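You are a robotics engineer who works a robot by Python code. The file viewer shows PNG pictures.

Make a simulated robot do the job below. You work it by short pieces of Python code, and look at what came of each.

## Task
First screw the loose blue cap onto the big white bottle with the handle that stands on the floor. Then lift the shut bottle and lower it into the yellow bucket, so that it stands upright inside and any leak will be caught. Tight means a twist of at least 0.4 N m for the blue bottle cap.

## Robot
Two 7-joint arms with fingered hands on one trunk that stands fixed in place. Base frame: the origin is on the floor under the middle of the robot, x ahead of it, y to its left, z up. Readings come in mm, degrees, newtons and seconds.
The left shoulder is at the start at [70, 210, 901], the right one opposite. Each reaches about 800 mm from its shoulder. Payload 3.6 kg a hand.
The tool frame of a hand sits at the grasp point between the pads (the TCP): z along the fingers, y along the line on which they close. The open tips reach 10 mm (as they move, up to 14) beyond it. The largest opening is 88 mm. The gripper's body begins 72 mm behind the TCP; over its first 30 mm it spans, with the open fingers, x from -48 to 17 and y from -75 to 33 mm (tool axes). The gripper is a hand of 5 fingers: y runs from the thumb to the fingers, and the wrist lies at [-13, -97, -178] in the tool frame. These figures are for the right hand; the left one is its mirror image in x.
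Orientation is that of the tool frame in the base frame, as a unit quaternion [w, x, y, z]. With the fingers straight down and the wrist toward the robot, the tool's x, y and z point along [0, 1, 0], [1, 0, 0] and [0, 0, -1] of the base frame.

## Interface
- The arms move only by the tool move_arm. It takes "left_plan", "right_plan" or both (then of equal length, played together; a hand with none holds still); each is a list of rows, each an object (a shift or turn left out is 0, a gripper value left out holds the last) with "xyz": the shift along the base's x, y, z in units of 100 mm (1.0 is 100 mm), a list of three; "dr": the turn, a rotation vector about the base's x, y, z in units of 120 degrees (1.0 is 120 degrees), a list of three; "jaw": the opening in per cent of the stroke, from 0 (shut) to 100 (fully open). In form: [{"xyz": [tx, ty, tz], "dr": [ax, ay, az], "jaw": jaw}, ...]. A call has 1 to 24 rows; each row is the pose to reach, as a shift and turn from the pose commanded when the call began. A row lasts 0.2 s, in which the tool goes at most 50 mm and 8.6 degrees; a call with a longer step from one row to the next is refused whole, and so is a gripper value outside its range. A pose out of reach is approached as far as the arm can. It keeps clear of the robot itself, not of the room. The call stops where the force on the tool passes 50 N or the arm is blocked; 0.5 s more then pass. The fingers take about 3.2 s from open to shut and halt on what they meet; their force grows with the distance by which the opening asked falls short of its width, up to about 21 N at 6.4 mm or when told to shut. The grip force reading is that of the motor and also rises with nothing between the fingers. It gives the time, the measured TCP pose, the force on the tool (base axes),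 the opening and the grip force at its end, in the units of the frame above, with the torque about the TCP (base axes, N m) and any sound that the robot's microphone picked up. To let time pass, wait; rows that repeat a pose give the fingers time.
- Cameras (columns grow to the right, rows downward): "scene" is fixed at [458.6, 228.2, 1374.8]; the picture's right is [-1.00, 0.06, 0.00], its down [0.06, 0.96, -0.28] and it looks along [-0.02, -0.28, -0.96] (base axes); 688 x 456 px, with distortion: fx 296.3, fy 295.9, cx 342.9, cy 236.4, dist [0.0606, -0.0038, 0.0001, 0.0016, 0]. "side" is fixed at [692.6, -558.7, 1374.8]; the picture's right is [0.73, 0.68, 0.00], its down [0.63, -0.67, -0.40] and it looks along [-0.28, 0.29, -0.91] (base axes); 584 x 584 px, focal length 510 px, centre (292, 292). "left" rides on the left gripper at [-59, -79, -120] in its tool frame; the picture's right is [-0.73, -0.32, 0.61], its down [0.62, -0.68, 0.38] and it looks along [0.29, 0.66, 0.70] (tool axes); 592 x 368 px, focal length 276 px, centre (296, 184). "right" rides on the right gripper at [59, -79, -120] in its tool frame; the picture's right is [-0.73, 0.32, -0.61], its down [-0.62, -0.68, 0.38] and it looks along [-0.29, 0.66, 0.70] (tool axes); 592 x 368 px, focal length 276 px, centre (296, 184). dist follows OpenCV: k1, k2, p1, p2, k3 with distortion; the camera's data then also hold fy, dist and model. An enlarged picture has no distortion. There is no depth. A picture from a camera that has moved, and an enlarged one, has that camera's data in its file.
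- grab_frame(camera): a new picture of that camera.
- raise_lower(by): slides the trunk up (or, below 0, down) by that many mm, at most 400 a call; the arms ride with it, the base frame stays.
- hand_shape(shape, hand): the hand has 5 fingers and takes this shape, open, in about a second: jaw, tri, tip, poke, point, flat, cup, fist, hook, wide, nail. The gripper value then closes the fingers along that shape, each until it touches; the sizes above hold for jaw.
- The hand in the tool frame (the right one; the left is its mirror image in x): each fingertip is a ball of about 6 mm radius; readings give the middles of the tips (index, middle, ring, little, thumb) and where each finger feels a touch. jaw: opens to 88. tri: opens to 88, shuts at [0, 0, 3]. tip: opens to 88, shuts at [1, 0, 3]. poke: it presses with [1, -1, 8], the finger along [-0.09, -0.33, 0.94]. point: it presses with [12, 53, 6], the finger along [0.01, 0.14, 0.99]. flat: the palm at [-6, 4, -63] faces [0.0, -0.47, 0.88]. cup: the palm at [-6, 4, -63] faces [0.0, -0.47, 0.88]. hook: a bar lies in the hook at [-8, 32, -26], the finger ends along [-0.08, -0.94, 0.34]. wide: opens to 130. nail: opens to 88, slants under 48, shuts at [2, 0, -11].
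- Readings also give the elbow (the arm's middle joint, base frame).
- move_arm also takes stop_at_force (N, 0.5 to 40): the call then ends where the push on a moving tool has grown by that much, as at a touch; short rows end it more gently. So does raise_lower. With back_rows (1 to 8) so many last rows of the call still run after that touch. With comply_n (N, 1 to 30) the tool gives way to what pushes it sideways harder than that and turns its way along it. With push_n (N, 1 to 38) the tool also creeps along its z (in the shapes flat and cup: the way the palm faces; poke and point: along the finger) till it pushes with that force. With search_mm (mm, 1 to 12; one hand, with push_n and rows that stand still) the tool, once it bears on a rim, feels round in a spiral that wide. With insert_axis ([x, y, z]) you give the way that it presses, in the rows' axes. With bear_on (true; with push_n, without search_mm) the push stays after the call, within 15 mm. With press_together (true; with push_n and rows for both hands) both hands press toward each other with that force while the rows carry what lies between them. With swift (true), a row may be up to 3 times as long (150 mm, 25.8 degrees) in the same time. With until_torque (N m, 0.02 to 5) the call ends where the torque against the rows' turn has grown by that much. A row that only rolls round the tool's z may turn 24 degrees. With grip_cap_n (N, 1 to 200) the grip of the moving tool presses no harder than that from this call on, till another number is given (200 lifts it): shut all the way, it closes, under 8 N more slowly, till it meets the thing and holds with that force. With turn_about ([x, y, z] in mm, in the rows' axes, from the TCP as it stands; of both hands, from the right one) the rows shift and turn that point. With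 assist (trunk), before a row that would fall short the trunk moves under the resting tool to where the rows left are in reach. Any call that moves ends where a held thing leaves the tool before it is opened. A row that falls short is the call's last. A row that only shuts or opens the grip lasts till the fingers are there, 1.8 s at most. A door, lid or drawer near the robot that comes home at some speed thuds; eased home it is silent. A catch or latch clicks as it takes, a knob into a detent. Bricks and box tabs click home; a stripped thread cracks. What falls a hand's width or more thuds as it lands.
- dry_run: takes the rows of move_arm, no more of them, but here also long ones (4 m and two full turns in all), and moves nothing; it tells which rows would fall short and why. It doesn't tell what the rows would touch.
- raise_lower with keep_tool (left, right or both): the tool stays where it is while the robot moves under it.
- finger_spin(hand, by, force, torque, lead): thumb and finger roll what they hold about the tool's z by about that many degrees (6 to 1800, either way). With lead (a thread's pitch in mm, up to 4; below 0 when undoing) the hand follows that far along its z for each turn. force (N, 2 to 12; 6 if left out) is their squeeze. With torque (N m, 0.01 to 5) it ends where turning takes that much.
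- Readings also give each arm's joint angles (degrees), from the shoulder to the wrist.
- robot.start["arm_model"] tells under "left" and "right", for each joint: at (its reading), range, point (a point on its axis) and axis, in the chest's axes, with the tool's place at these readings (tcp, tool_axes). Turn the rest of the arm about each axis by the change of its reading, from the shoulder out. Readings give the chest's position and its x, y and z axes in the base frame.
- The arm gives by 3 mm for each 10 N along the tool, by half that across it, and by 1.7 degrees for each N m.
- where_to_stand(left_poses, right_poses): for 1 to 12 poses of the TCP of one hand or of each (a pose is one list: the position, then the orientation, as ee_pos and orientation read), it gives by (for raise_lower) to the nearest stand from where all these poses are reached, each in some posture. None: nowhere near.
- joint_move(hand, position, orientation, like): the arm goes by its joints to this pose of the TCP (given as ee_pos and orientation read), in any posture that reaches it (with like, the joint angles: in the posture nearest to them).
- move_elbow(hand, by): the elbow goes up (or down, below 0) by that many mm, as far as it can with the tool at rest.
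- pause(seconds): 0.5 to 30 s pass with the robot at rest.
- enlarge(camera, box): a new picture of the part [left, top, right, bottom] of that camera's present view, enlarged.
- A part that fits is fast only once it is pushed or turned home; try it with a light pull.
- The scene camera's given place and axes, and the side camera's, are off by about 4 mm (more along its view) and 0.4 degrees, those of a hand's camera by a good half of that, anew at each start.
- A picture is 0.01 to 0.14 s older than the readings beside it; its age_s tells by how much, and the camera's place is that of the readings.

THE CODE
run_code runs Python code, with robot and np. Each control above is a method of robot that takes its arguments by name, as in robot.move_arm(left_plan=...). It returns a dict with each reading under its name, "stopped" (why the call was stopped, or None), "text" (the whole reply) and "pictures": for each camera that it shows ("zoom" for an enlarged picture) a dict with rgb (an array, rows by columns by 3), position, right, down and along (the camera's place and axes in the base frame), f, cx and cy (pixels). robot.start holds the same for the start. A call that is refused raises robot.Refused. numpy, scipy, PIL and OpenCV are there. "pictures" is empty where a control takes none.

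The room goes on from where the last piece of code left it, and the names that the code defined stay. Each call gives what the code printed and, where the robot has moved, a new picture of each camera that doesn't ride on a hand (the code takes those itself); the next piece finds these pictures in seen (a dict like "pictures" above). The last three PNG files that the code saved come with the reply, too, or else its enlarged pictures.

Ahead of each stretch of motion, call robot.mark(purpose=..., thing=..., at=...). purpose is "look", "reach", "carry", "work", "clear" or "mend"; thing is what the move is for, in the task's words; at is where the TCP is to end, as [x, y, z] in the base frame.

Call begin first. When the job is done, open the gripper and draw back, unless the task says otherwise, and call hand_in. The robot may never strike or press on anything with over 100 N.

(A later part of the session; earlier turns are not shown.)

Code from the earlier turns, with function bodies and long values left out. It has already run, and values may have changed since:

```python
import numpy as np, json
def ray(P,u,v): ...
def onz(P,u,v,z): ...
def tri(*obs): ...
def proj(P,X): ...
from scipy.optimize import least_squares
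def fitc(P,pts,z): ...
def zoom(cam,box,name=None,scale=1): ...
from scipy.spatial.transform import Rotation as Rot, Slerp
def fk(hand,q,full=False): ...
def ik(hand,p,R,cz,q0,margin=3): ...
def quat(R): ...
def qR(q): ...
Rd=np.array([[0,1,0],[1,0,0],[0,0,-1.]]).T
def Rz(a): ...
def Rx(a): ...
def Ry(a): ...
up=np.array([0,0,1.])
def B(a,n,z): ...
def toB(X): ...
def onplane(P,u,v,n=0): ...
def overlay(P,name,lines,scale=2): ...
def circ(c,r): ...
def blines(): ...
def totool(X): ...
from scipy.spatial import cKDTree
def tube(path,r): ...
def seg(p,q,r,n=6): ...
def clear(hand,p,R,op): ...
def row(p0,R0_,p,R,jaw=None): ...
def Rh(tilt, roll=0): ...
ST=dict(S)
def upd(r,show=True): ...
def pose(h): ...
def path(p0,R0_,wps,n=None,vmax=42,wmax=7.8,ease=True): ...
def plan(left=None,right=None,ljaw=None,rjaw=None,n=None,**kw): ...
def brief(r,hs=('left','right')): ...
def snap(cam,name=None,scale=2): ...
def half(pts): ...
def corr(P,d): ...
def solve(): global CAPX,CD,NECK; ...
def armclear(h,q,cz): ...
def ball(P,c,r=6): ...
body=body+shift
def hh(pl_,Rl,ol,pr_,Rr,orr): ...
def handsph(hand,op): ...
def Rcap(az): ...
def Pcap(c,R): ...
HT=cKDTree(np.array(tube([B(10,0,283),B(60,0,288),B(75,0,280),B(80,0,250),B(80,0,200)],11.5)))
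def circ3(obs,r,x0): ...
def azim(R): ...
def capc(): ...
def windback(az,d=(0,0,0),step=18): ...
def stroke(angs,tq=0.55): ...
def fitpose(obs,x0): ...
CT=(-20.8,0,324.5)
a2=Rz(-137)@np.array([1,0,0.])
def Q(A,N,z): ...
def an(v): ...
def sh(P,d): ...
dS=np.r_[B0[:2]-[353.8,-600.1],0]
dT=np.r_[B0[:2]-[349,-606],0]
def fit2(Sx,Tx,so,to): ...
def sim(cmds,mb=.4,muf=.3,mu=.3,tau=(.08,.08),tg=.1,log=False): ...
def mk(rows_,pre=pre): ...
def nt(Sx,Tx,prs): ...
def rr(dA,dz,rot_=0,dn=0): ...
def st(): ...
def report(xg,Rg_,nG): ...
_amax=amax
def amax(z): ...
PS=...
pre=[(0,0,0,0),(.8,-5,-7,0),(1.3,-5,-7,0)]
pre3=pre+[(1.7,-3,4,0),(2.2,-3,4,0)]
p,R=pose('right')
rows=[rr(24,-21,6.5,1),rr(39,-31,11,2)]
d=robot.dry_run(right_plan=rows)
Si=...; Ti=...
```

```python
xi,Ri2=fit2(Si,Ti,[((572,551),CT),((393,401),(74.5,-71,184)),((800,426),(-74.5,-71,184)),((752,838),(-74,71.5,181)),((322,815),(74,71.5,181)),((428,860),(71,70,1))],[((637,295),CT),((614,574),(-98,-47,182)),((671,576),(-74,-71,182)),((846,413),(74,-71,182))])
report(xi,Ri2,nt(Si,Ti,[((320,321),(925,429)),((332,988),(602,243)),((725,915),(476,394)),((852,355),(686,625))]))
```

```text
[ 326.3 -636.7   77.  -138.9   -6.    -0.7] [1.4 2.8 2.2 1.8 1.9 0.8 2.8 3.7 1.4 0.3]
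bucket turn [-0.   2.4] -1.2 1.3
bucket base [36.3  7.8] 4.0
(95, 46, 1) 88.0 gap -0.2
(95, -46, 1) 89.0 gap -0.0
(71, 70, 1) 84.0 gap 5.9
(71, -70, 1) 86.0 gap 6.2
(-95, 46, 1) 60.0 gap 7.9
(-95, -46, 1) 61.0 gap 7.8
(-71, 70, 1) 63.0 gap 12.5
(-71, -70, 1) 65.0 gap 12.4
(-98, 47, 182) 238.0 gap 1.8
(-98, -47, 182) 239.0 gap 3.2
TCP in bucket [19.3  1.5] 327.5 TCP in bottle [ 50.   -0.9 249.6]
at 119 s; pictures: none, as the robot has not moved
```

```python
p,R=pose('right')
robot.mark(purpose='mend',thing='big white bottle',at=(p-14*a2+3*up).tolist())
brief(robot.move_arm(right_plan=[rr(-3,4,-.5,1.5),rr(-7,9,-1.5,4),rr(-11,13,-2.5,6),rr(-15,16,-3,8)]),['right']);st()
Sj=zoom('side',[60,320,250,510],'Sj.png',2);Tj=zoom('scene',[300,60,420,185],'Tj.png',2);Rl=snap('right','Rl.png')
```

```text
t 120.3 stopped None chest [0.8, -0.6, 741.6]
right {'ee_pos': [318.7, -647.2, 329.5], 'orientation': [-0.099, 0.814, 0.409, 0.401], 'contact_force': [-6.3, -0.1, 3.1], 'ft_torque': [-0.21, -0.32, -0.05], 'opening': 0.0, 'grasp_force': 21.0, 'fingertips': [[6.5, 7.3, 2.1], [-9.0, -6.8, -1.3], [-22.1, -4.2, -2.7], [-33.6, 5.1, -8.8], [0.1, 5.5, -2.2]], 'joint angles': [162.0, 136.9, -138.0, 47.3, 118.4, -56.0, -42.1], 'elbow': [25.5, -433.9, 532.0]}
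{'right_touch': [None, None, [-25.7, -5.6, 2.7], [-34.3, 2.7, -10.3], [-0.1, -7.4, -29.2]], "right joints allow a turn about the tool's z of": [90.0, -10.0]}
A,N [58.6 10. ] F [ 4.7 -4.2] 3.1 T [37.2  9.1]
at 120 s; pictures: scene, side, Sj.png, Tj.png, Rl.png
```

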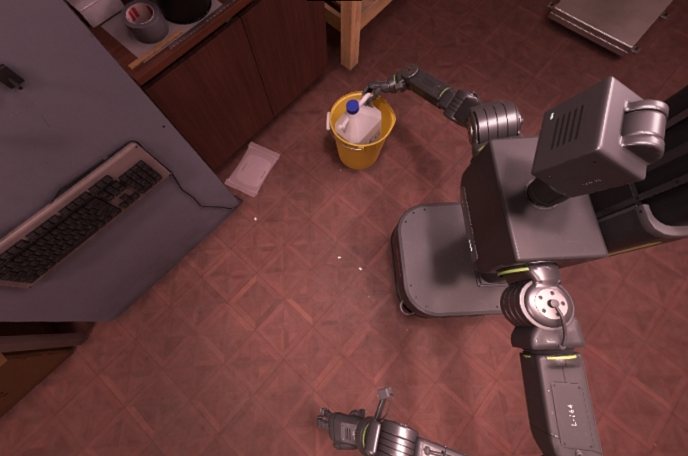

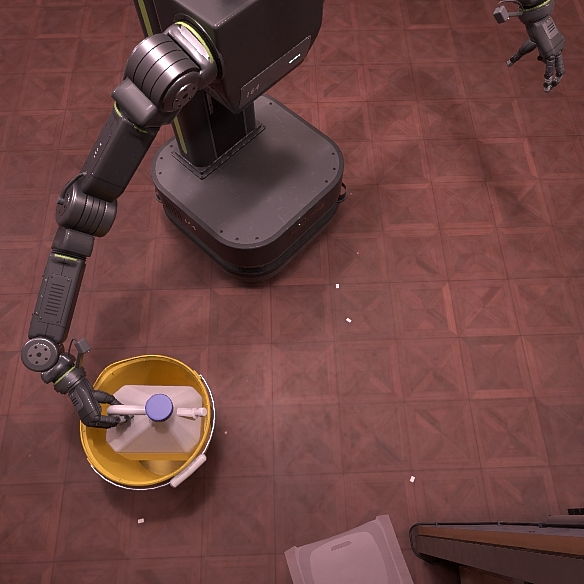

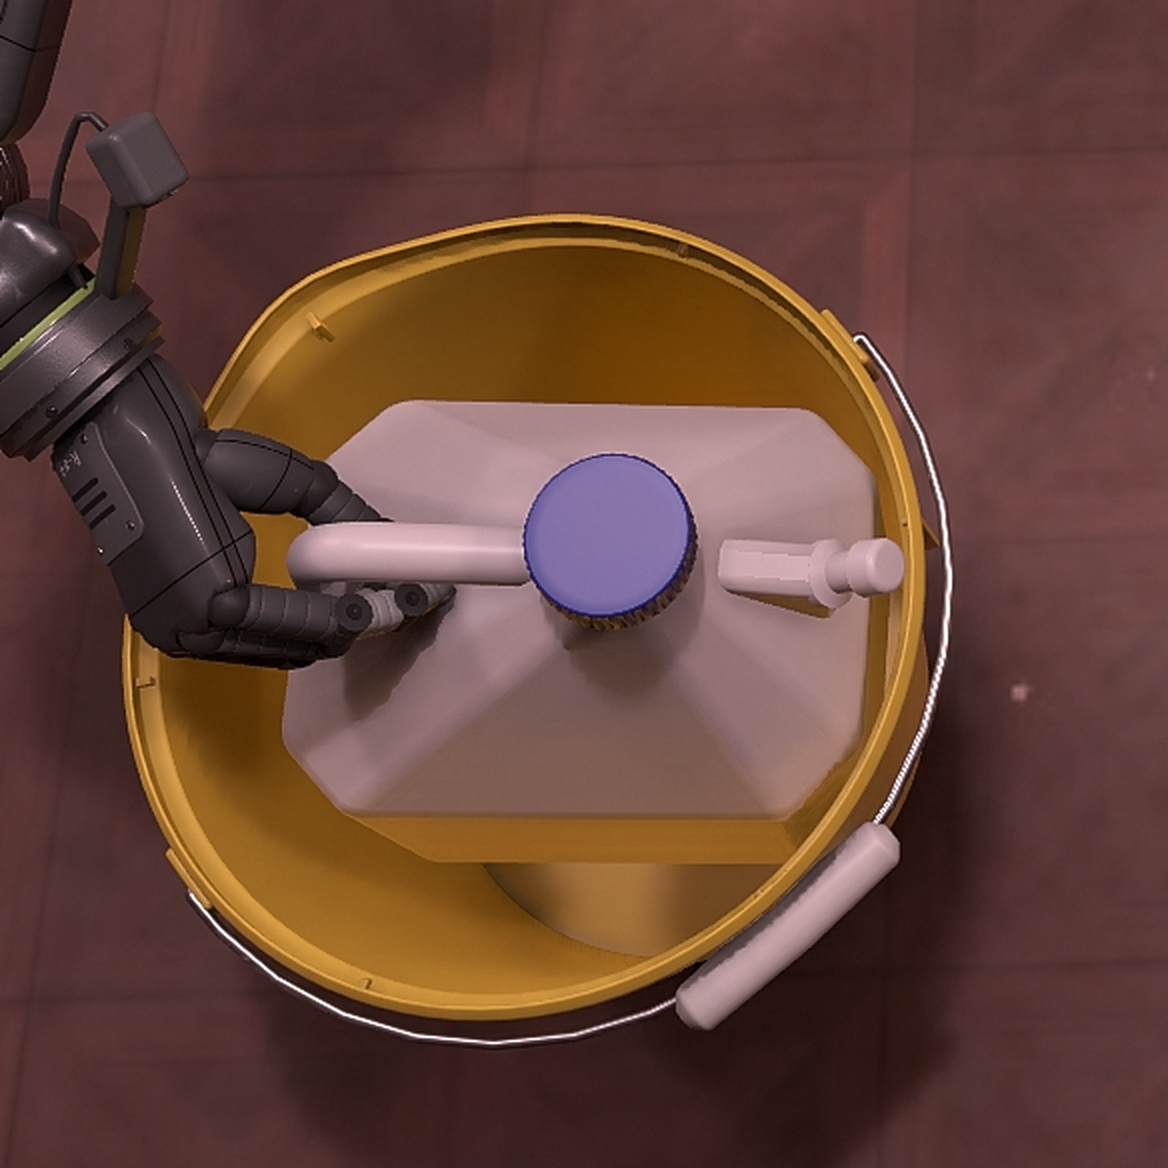

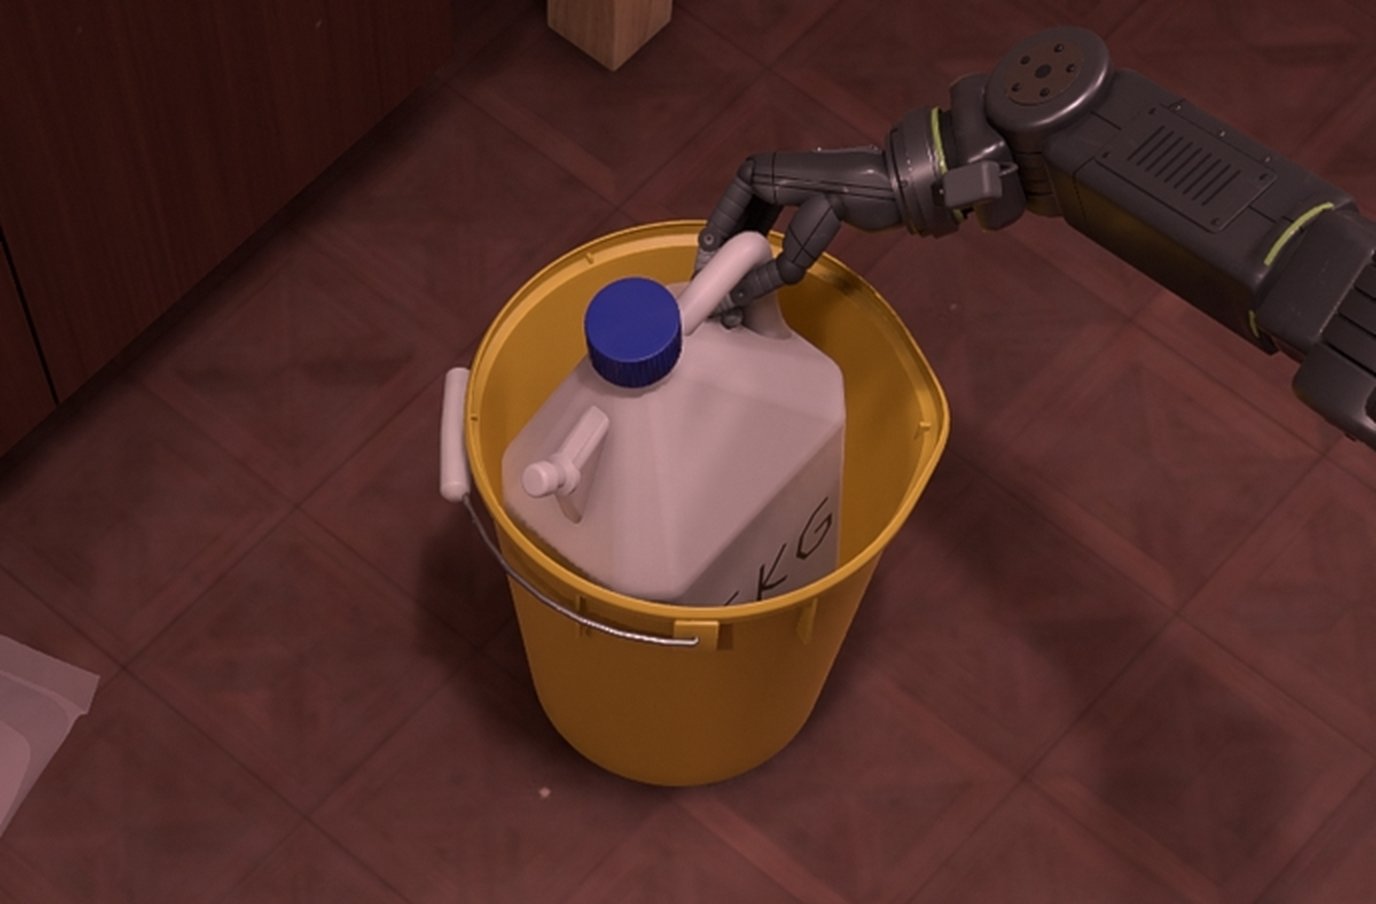

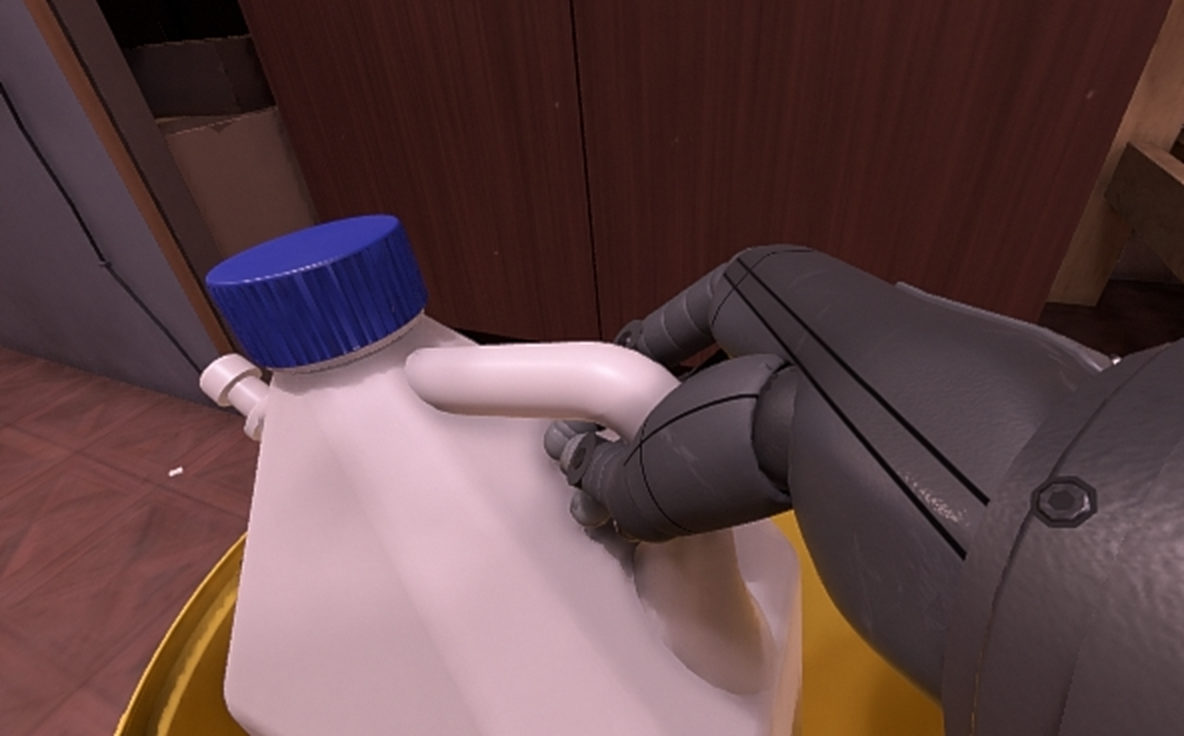

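```python
p,R=pose('right')
robot.mark(purpose='mend',thing='big white bottle',at=(p+3*a2+3*up).tolist())
rows=[dict(rr(2,1,0,-2),jaw=62),dict(rr(4,3,0,-3),jaw=62),dict(rr(4,3,0,-3),jaw=66)]
brief(robot.move_arm(right_plan=rows),['right']);st()
Sk=zoom('side',[60,320,250,510],'Sk.png',2);Tk=zoom('scene',[300,60,420,185],'Tk.png',2);Rm_=snap('right','Rm.png')
```

```text
t 122.1 stopped None chest [0.7, -0.2, 741.2]
right {'ee_pos': [314.3, -645.3, 325.1], 'orientation': [-0.105, 0.815, 0.404, 0.403], 'contact_force': [-0.9, 0.5, 1.6], 'ft_torque': [0.03, 0.01, 0.02], 'opening': 60.0, 'grasp_force': 0.0, 'fingertips': [[5.1, 34.9, 4.7], [-9.3, 34.7, 3.1], [-22.9, 35.1, 0.2], [-35.4, 34.6, -11.6], [1.3, -37.5, 1.8]], 'joint angles': [160.7, 136.4, -139.8, 46.8, 121.8, -55.5, -42.8], 'elbow': [21.9, -434.3, 536.2]}
{'right_touch': [None, None, None, None, [-2.0, -36.8, 6.8]], "right joints allow a turn about the tool's z of": [90.0, -10.0]}
A,N [60.6  5.6] F [ 0.3 -1. ] 1.6 T [-2.9  1.3]
at 122 s; pictures: scene, side, Sk.png, Tk.png, Rm.png
```

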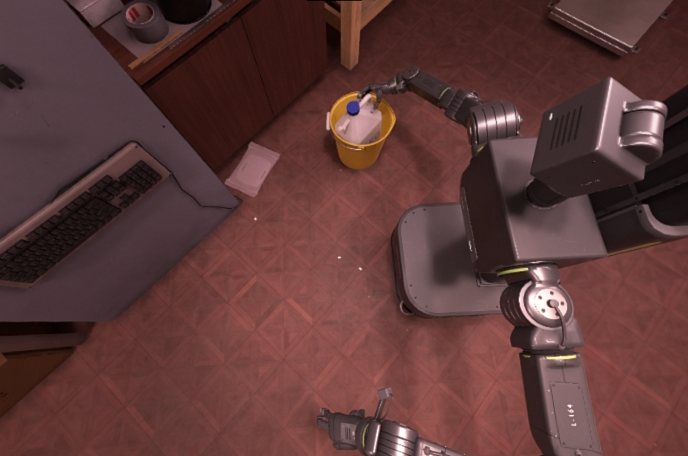

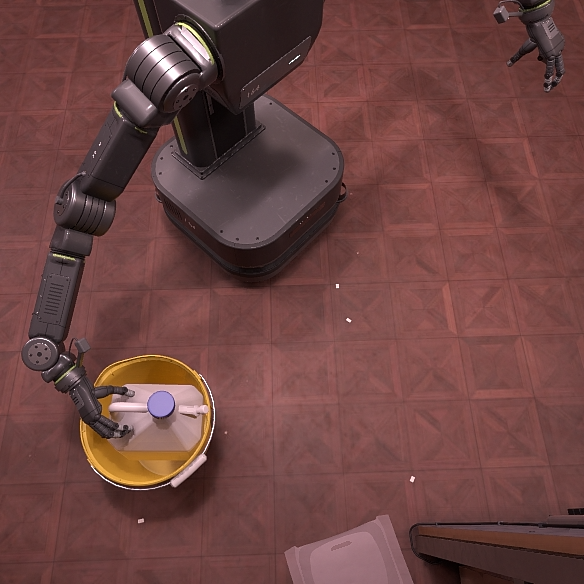

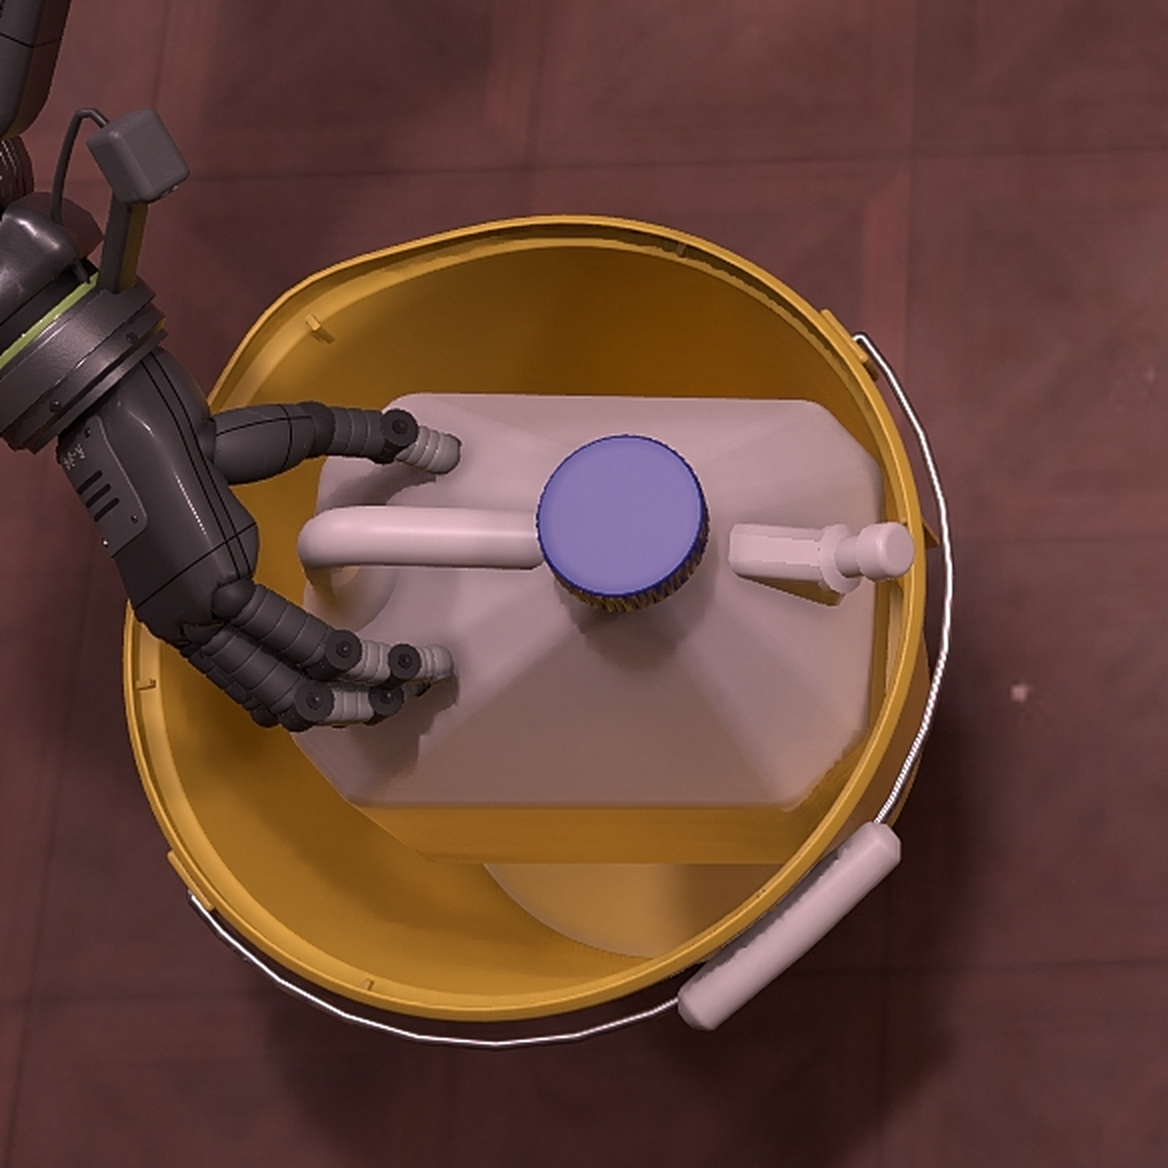

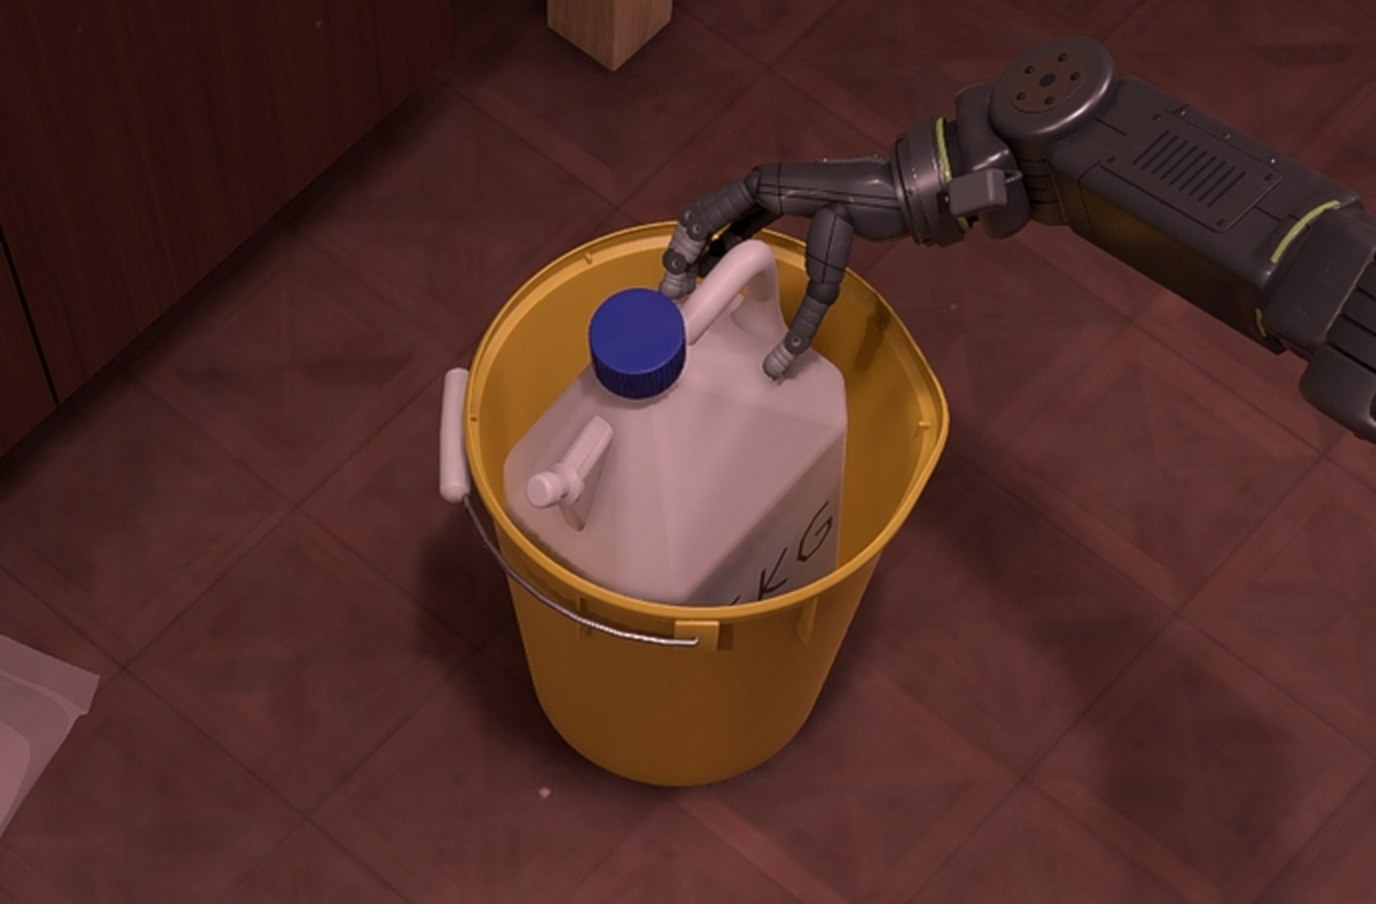

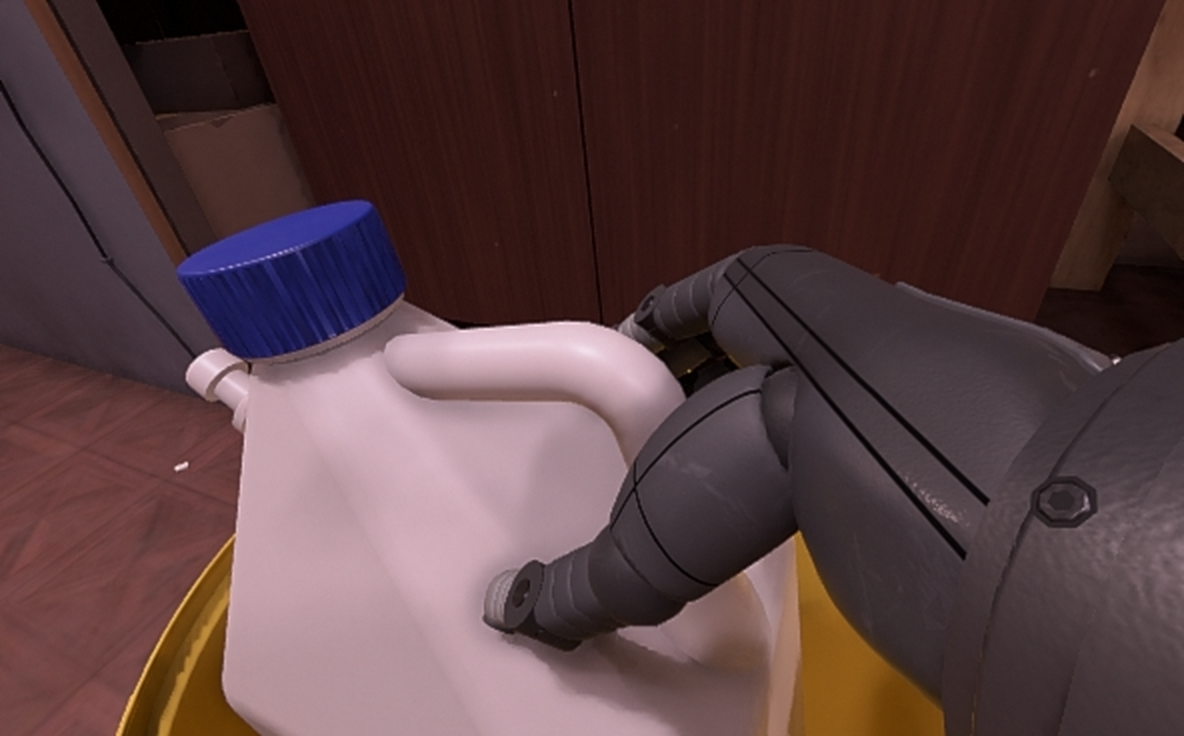

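```python
xk,Rk2=fit2(Sk,Tk,[((620,515),CT),((410,392),(74.5,-71,184)),((817,401),(-74.5,-71,184)),((790,809),(-74,71.5,181)),((353,805),(74,71.5,181)),((432,860),(71,70,1))],[((637,332),CT),((621,602),(-98,-47,182)),((680,600),(-74,-71,182)),((846,425),(74,-71,182))])
report(xk,Rk2,nt(Sk,Tk,[((318,326),(923,427)),((369,986),(588,259)),((761,893),(475,419)),((858,338),(696,641))]))
Rmc=corr(Rm_,CD['right'])
cb=xk[:3]+Rk2@np.array([-20.8,0,302.5]);print('cap bottom by fixed cams',cb)
print('by hand cam',circ3([(Rmc,half([(178,270),(200,276),(260,266),(320,243),(365,218),(373,207),(355,200),(300,209),(240,231),(195,255)]),21.6,25.4),(Rmc,half([(225,345),(255,358),(300,352),(350,331),(390,304),(406,284)]),0,25.5)],0,cb))
# bottle cloud at its present pose
bodyB=toB(body);hB=toB(HT.data);capB=np.array([[-20.8+r_*np.cos(t),r_*np.sin(t),z] for t in np.linspace(0,6.28,50) for r_,z in ((25.8,303),(25.8,310),(25.8,317),(25.5,324),(17,324.5),(8,324.5))])
TREE=cKDTree(np.vstack([bodyB,hB,capB])@Rk2.T+xk[:3])
def clr(p,R,op,hand='right'):
    s=handsph('left',op) if hand=='tri' else handsph('right',op)
    if hand=='tri': s[:,0]*=-1
    return (TREE.query(s[:,:3]@R.T+p)[0]-s[:,3]).min().round(0)
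RK=Rk2@Rz(90)@Rd;PK=xk[:3]+Rk2@np.array([-20.8,0,314.5]);print(PK)
p,R=pose('right');Rmid=Slerp([0,1],Rot.from_matrix([R,RK]))
wps=[(p+6*a2+25*up,Rmid(.15).as_matrix()),(p-25*a2+72*up,Rmid(.6).as_matrix()),(PK+34*Rk2[:,2],RK)]
pl=plan(right=wps,rjaw=95);q=np.array(ST['right_joint angles'])
for a,Ra_ in path(p,R,wps):
    q,e=ik('right',a,Ra_,741,q,margin=1);print(a.round(0),clr(a,Ra_,60),clr(a,Ra_,84),q.round(0),round(e,1))
print(robot.dry_run(right_plan=pl['right_plan']+[row(p,R,PK,RK),row(p,R,PK+15*up,Rz(-47)@Rd)])['text'])
```

```text
[ 3.238e+02 -6.356e+02  7.310e+01 -1.364e+02 -8.600e+00  6.000e-01] [0.7 3.2 2.3 0.8 1.1 0.1 2.8 3.  1.5 0.2]
bucket turn [-0.2  0.4] 1.8 1.2
bucket base [40.3  4. ] 0.0
(95, 46, 1) 89.0 gap 0.1
(95, -46, 1) 88.0 gap 0.3
(71, 70, 1) 86.0 gap 6.1
(71, -70, 1) 84.0 gap 6.5
(-95, 46, 1) 60.0 gap 7.4
(-95, -46, 1) 59.0 gap 8.0
(-71, 70, 1) 64.0 gap 11.9
(-71, -70, 1) 62.0 gap 12.8
(-98, 47, 182) 238.0 gap 1.5
(-98, -47, 182) 237.0 gap 0.3
TCP in bucket [18.3 -0.1] 325.2 TCP in bottle [ 51.    2.9 247.2]
cap bottom by fixed cams [ 369.36289676 -588.2168891   369.04169532]
by hand cam (array([ 363.1, -588.9,  367.2]), array([3.5, 6.6]), np.float64(2.05))
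[ 370.5807346  -586.89813343  380.90667549]
[ 311. -648.  338.] 6.0 13.0 [ 155.  136. -139.   55.  119.  -50.  -37.] 0.0
[ 310. -649.  357.] 12.0 17.0 [ 145.  134. -139.   68.  113.  -41.  -25.] 0.0
[ 315. -645.  373.] 15.0 25.0 [ 134.  129. -139.   78.  103.  -32.  -10.] 0.0
[ 323. -638.  386.] 19.0 29.0 [ 128.  126. -137.   87.   83.  -30.   12.] 0.0
[ 332. -629.  396.] 27.0 36.0 [ 129.  126. -136.   93.   62.  -37.   30.] 0.0
[ 342. -619.  404.] 24.0 33.0 [ 132.  124. -138.   99.   49.  -46.   41.] 0.0
[ 355. -604.  410.] 16.0 24.0 [ 134.  119. -143.  103.   39.  -55.   50.] 0.0
[ 367. -590.  413.] 16.0 24.0 [ 129.  109. -146.  105.   36.  -59.   63.] 0.0
[ 374. -583.  415.] 18.0 25.0 [ 125.  103. -146.  105.   36.  -60.   69.] 0.0
every row is in reach
right fingertips at the last pose, as now bent (base frame): [[398.0, -610.0, 390.0], [388.0, -620.0, 391.0], [378.0, -629.0, 394.0], [369.0, -637.0, 405.0], [345.0, -559.0, 392.0]]
at 122 s; pictures: scene, side
```

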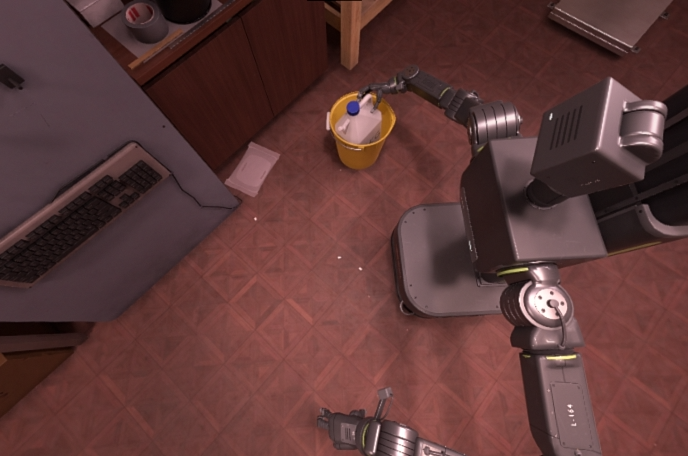

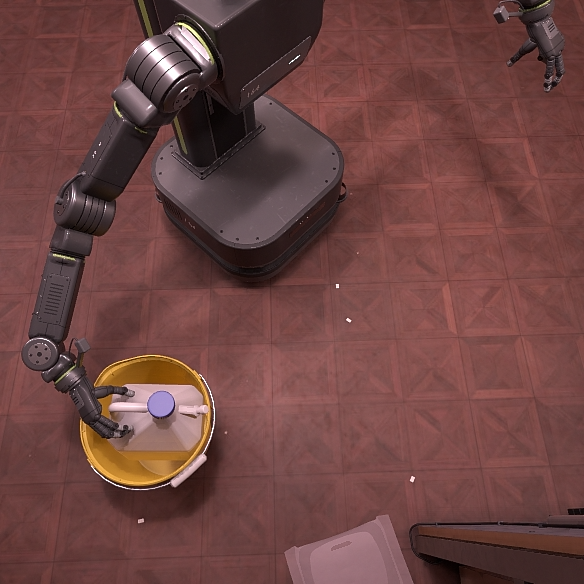

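```python
robot.mark(purpose='mend',thing='big white bottle',at=PK.tolist())
brief(robot.move_arm(**pl),['right'])
brief(robot.hand_shape(shape='tri',hand='right'),['right'])
Rn=zoom('right',[130,150,400,330],'Rn.png',2);Sl=zoom('side',[60,320,250,510],'Sl.png',2);Tl=zoom('scene',[300,60,420,185],'Tl.png',2)
print(Rk2.T@(pose('right')[0]-PK),np.degrees(Rot.from_matrix(pose('right')[1]@RK.T).as_rotvec()))
```

```text
t 125.3 stopped None chest [1.1, -0.3, 740.7]
right {'ee_pos': [376.2, -582.5, 412.7], 'orientation': [0.03, 0.926, 0.371, -0.068], 'contact_force': [1.0, -0.2, 1.1], 'ft_torque': [0.0, 0.0, 0.0], 'opening': 81.1, 'grasp_force': 0.0, 'fingertips': [[5.1, 47.5, 3.4], [-9.2, 47.9, 2.6], [-22.7, 48.0, -0.1], [-36.1, 47.7, -15.0], [-0.8, -48.9, 2.8]], 'joint angles': [105.7, 98.3, -131.6, 104.7, 37.8, -56.7, 74.3], 'elbow': [53.2, -517.6, 714.7]}
{"right joints allow a turn about the tool's z of": [40.0, -130.0]}
t 126.2 stopped None chest [1.1, -0.3, 740.7]
right {'ee_pos': [375.2, -582.8, 413.4], 'orientation': [0.03, 0.926, 0.371, -0.068], 'contact_force': [-0.4, -0.9, 0.3], 'ft_torque': [-0.01, 0.02, 0.01], 'opening': 83.8, 'grasp_force': 0.0, 'fingertips': [[7.5, 49.4, 2.0], [-6.3, 49.9, 2.3], [-20.6, -7.2, -41.9], [-30.8, -7.6, -45.8], [0.4, -50.2, 1.2]], 'joint angles': [105.8, 98.5, -131.5, 104.9, 37.8, -56.8, 74.1], 'elbow': [49.2, -516.8, 715.0]}
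[-1.25154524  0.53438099 33.04688366] [0.23216201 0.12658989 0.03275003]
at 126 s; pictures: scene, side, Rn.png, Sl.png, Tl.png
```

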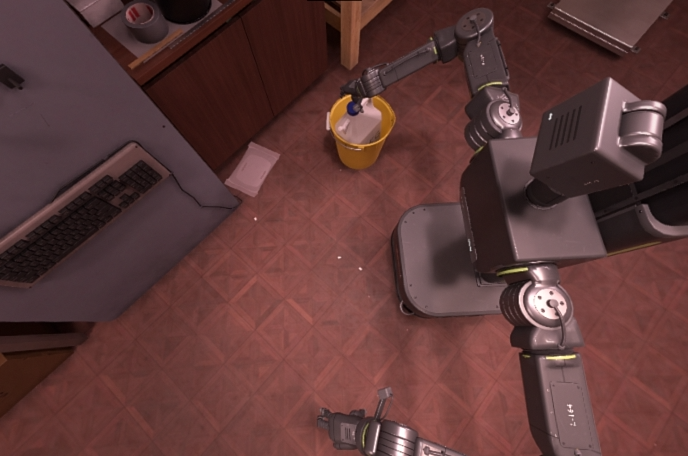

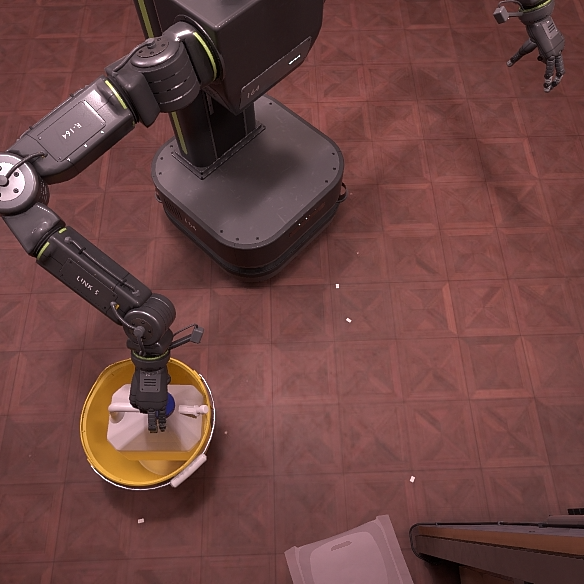

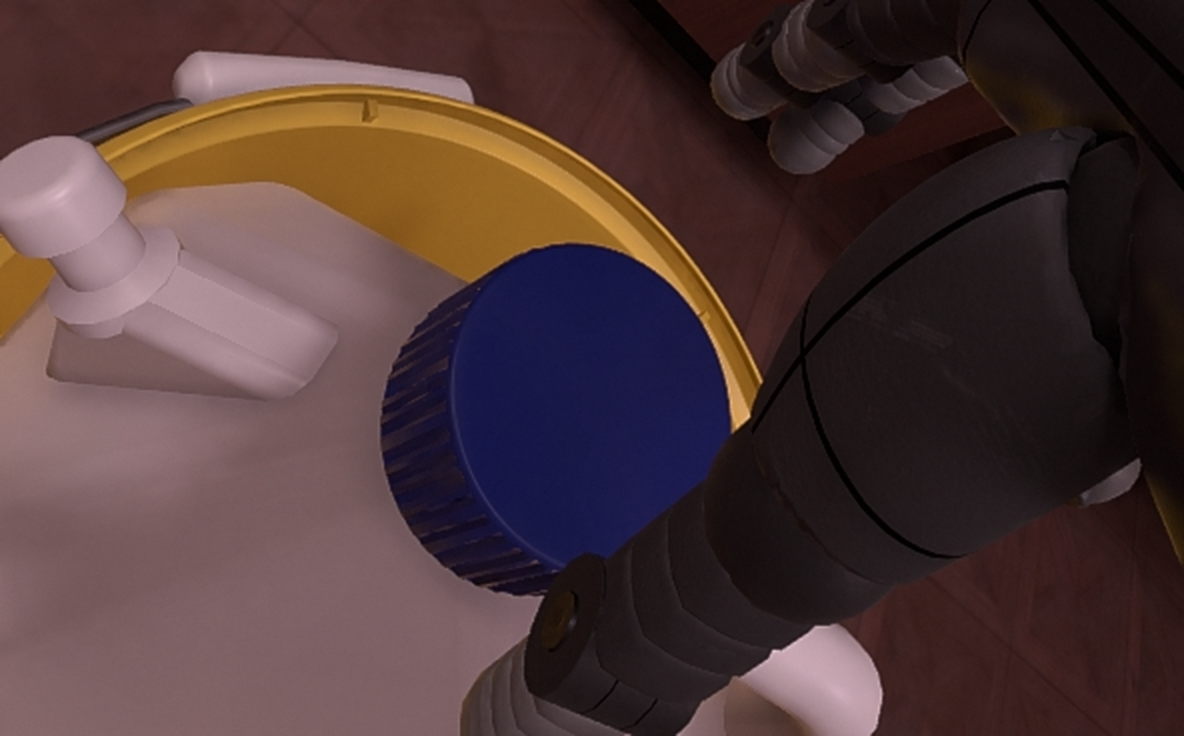

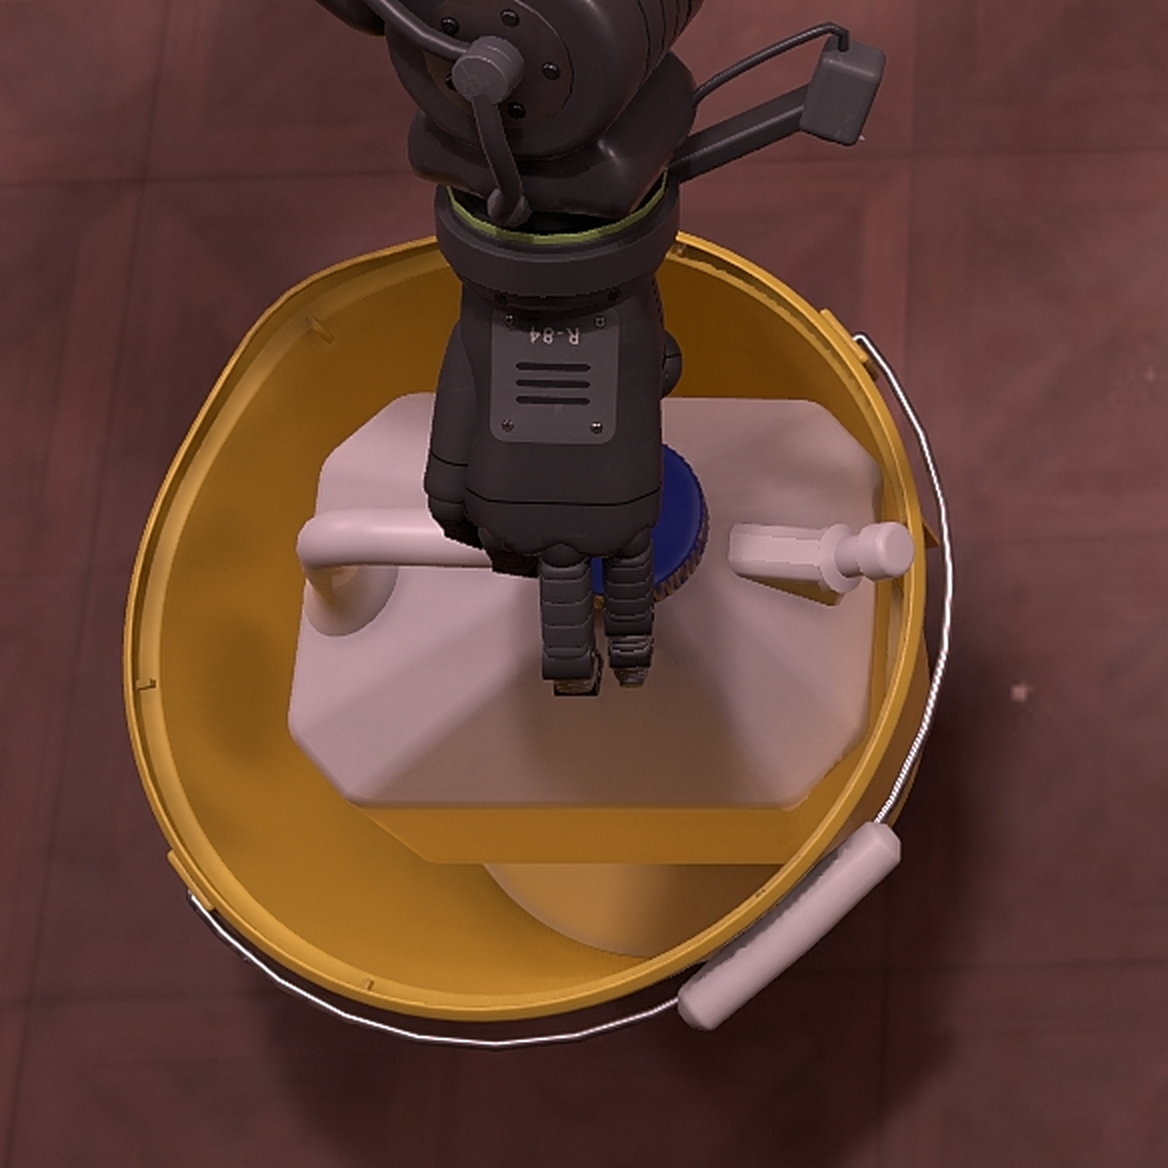

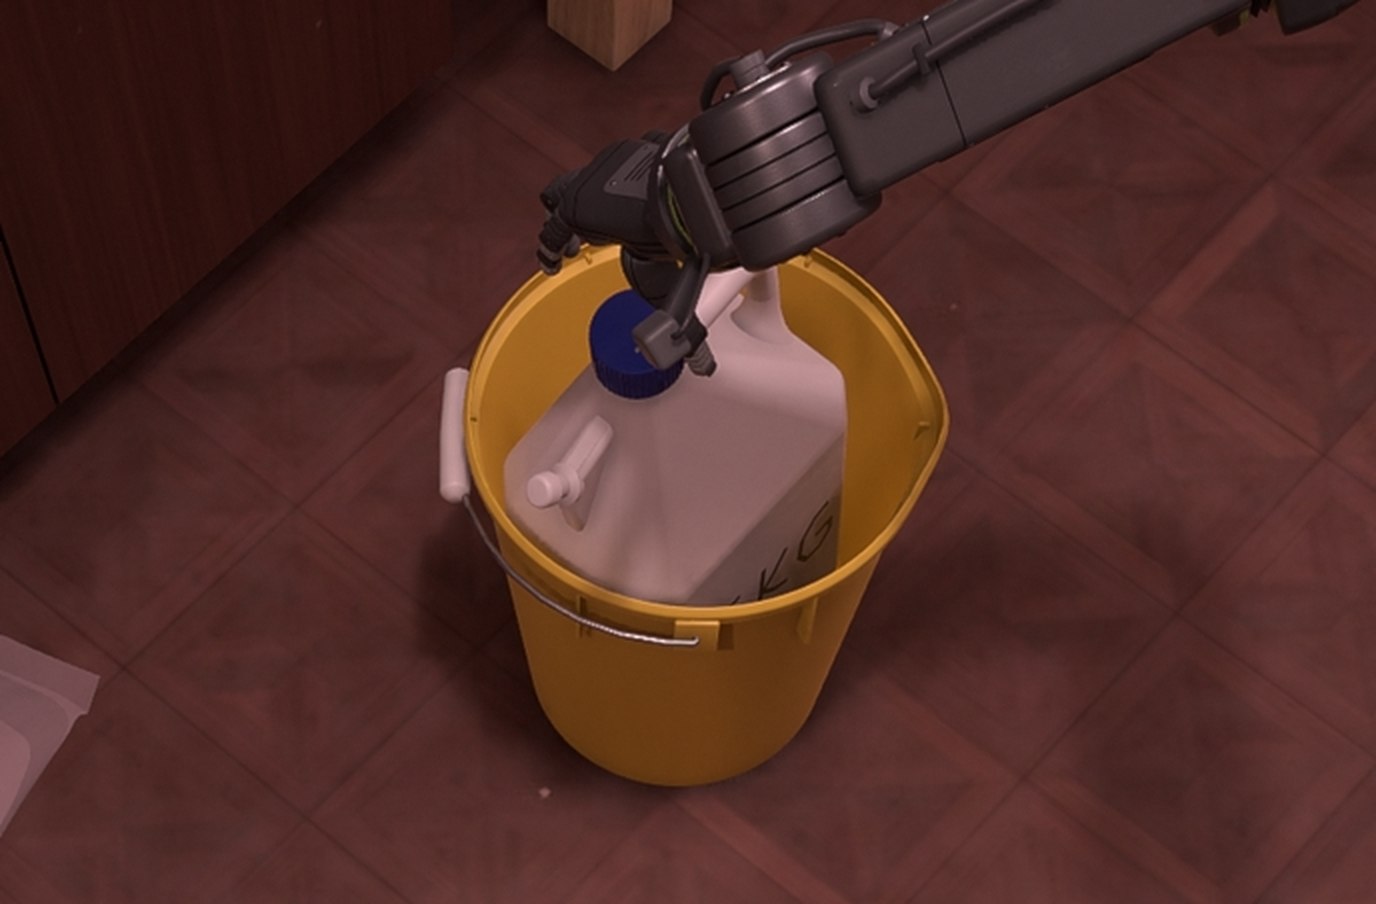

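```python
Rnc=corr(Rn,CD['right']);ax=Rk2[:,2]
o1=[(Rmc,half([(178,270),(200,279),(260,269),(320,246),(365,220),(373,207),(355,200),(300,209),(240,231),(195,255)]),21.6,0),(Rmc,half([(225,345),(255,358),(300,352),(350,331),(390,304),(406,284)]),0,0.2)]
o2=[(Rnc,half([(572,243),(510,262),(465,315),(448,395),(465,480),(520,552),(650,270),(705,335),(730,420)]),21.6,0),(Rnc,half([(381,430),(388,378),(410,335),(395,495),(430,552),(480,587),(525,596)]),0,0.2)]
def fc(obs,free):
    def f(x):
        out=[]
        for P,pts,h,dr in obs:
            c=x[:3]+h*ax
            for u,v in pts:
                o,d=ray(P,u,v);X=o+d*((c-o)@ax)/(d@ax);out.append((np.linalg.norm(X-c)-x[3]-dr)*min(1,2*abs(d@ax)))
        return out+[0 if free else 10*(x[3]-25.7)]
    s=least_squares(f,np.r_[cb,25.5]);return s.x
for o,fr in ((o1,0),(o2,0),(o1+o2,1)):
    x=fc(o,fr);print((Rk2.T@(x[:3]-cb)).round(1),x[3].round(1))
p,R=pose('right');Slc=sh(corr(Sl,CD['side']),dS);Tlc=sh(corr(Tl,CD['scene']),dT)
for i in (0,1,4): X=p+R@np.array(ST['right_fingertips'][i]);print(i,(2*proj(Slc,X)).round(0),(2*proj(Tlc,X)).round(0))
```

```text
[ 8.2 -6.8 -2.1] 25.7
[ 1.  -0.8 -6.8] 25.7
[ 0.7 -2.2 -4.1] 25.9
0 [629. 665.] [554. 260.]
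1 [581. 666.] [571. 242.]
4 [636. 339.] [703. 358.]
at 126 s; pictures: none, as the robot has not moved
```

```python
PK2=PK+Rk2@np.array([.8,-1.5,-1.8])
robot.mark(purpose='mend',thing='big white bottle',at=PK2.tolist())
r=brief(robot.move_arm(**plan(right=[(PK2,RK)],rjaw=76,vmax=12)),['right'])
print(Rk2.T@(pose('right')[0]-PK2))
if np.linalg.norm(r['right_contact_force'])<2.5:
    brief(robot.move_arm(right_plan=[{'jaw':0}]),['right']);st()
Ro=zoom('right',[130,150,400,330],'Ro.png',2);Tm=zoom('scene',[325,80,385,130],'Tm.png',2)
```

```text
t 127.4 stopped None chest [1.1, -0.3, 741.1]
right {'ee_pos': [367.6, -587.3, 378.3], 'orientation': [0.03, 0.926, 0.371, -0.068], 'contact_force': [-0.2, 0.3, -0.4], 'ft_torque': [0.0, -0.02, -0.01], 'opening': 66.6, 'grasp_force': 0.1, 'fingertips': [[6.9, 39.4, 3.2], [-6.8, 39.4, 2.9], [-21.0, -5.8, -46.3], [-31.6, -7.3, -52.3], [-0.7, -40.5, 2.9]], 'joint angles': [97.4, 95.0, -131.7, 101.6, 34.0, -50.4, 82.2], 'elbow': [66.1, -519.4, 720.3]}
{"right joints allow a turn about the tool's z of": [70.0, -30.0]}
[ 1.22007614 -0.29177761 -1.12401402]
t 129.4 stopped None chest [2.1, -1.0, 740.2]
right {'ee_pos': [368.0, -587.2, 377.6], 'orientation': [0.03, 0.926, 0.371, -0.068], 'contact_force': [0.4, -0.6, 0.1], 'ft_torque': [-0.02, 0.01, -0.02], 'opening': 39.9, 'grasp_force': 21.4, 'fingertips': [[8.0, 28.8, 3.3], [-7.9, 28.9, 2.8], [-21.2, -6.5, -50.7], [-30.3, -6.5, -55.8], [0.7, -26.9, 3.9]], 'joint angles': [97.3, 94.9, -131.8, 101.5, 33.9, -50.3, 82.4], 'elbow': [68.5, -514.6, 719.1]}
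{'left_mean force': [0.0, 0.01, -0.08], 'right_mean force': [0.33, -0.13, -0.01], 'right_touch': [[7.6, 26.0, 2.9], [-7.0, 25.6, 3.8], None, None, [-0.4, -22.6, 2.4]], "right joints allow a turn about the tool's z of": [70.0, -30.0]}
A,N [-18.3  -0.3] F [0.1 0.7] 0.1 T [ 0.8 -2.1]
at 129 s; pictures: scene, side, Ro.png, Tm.png
```

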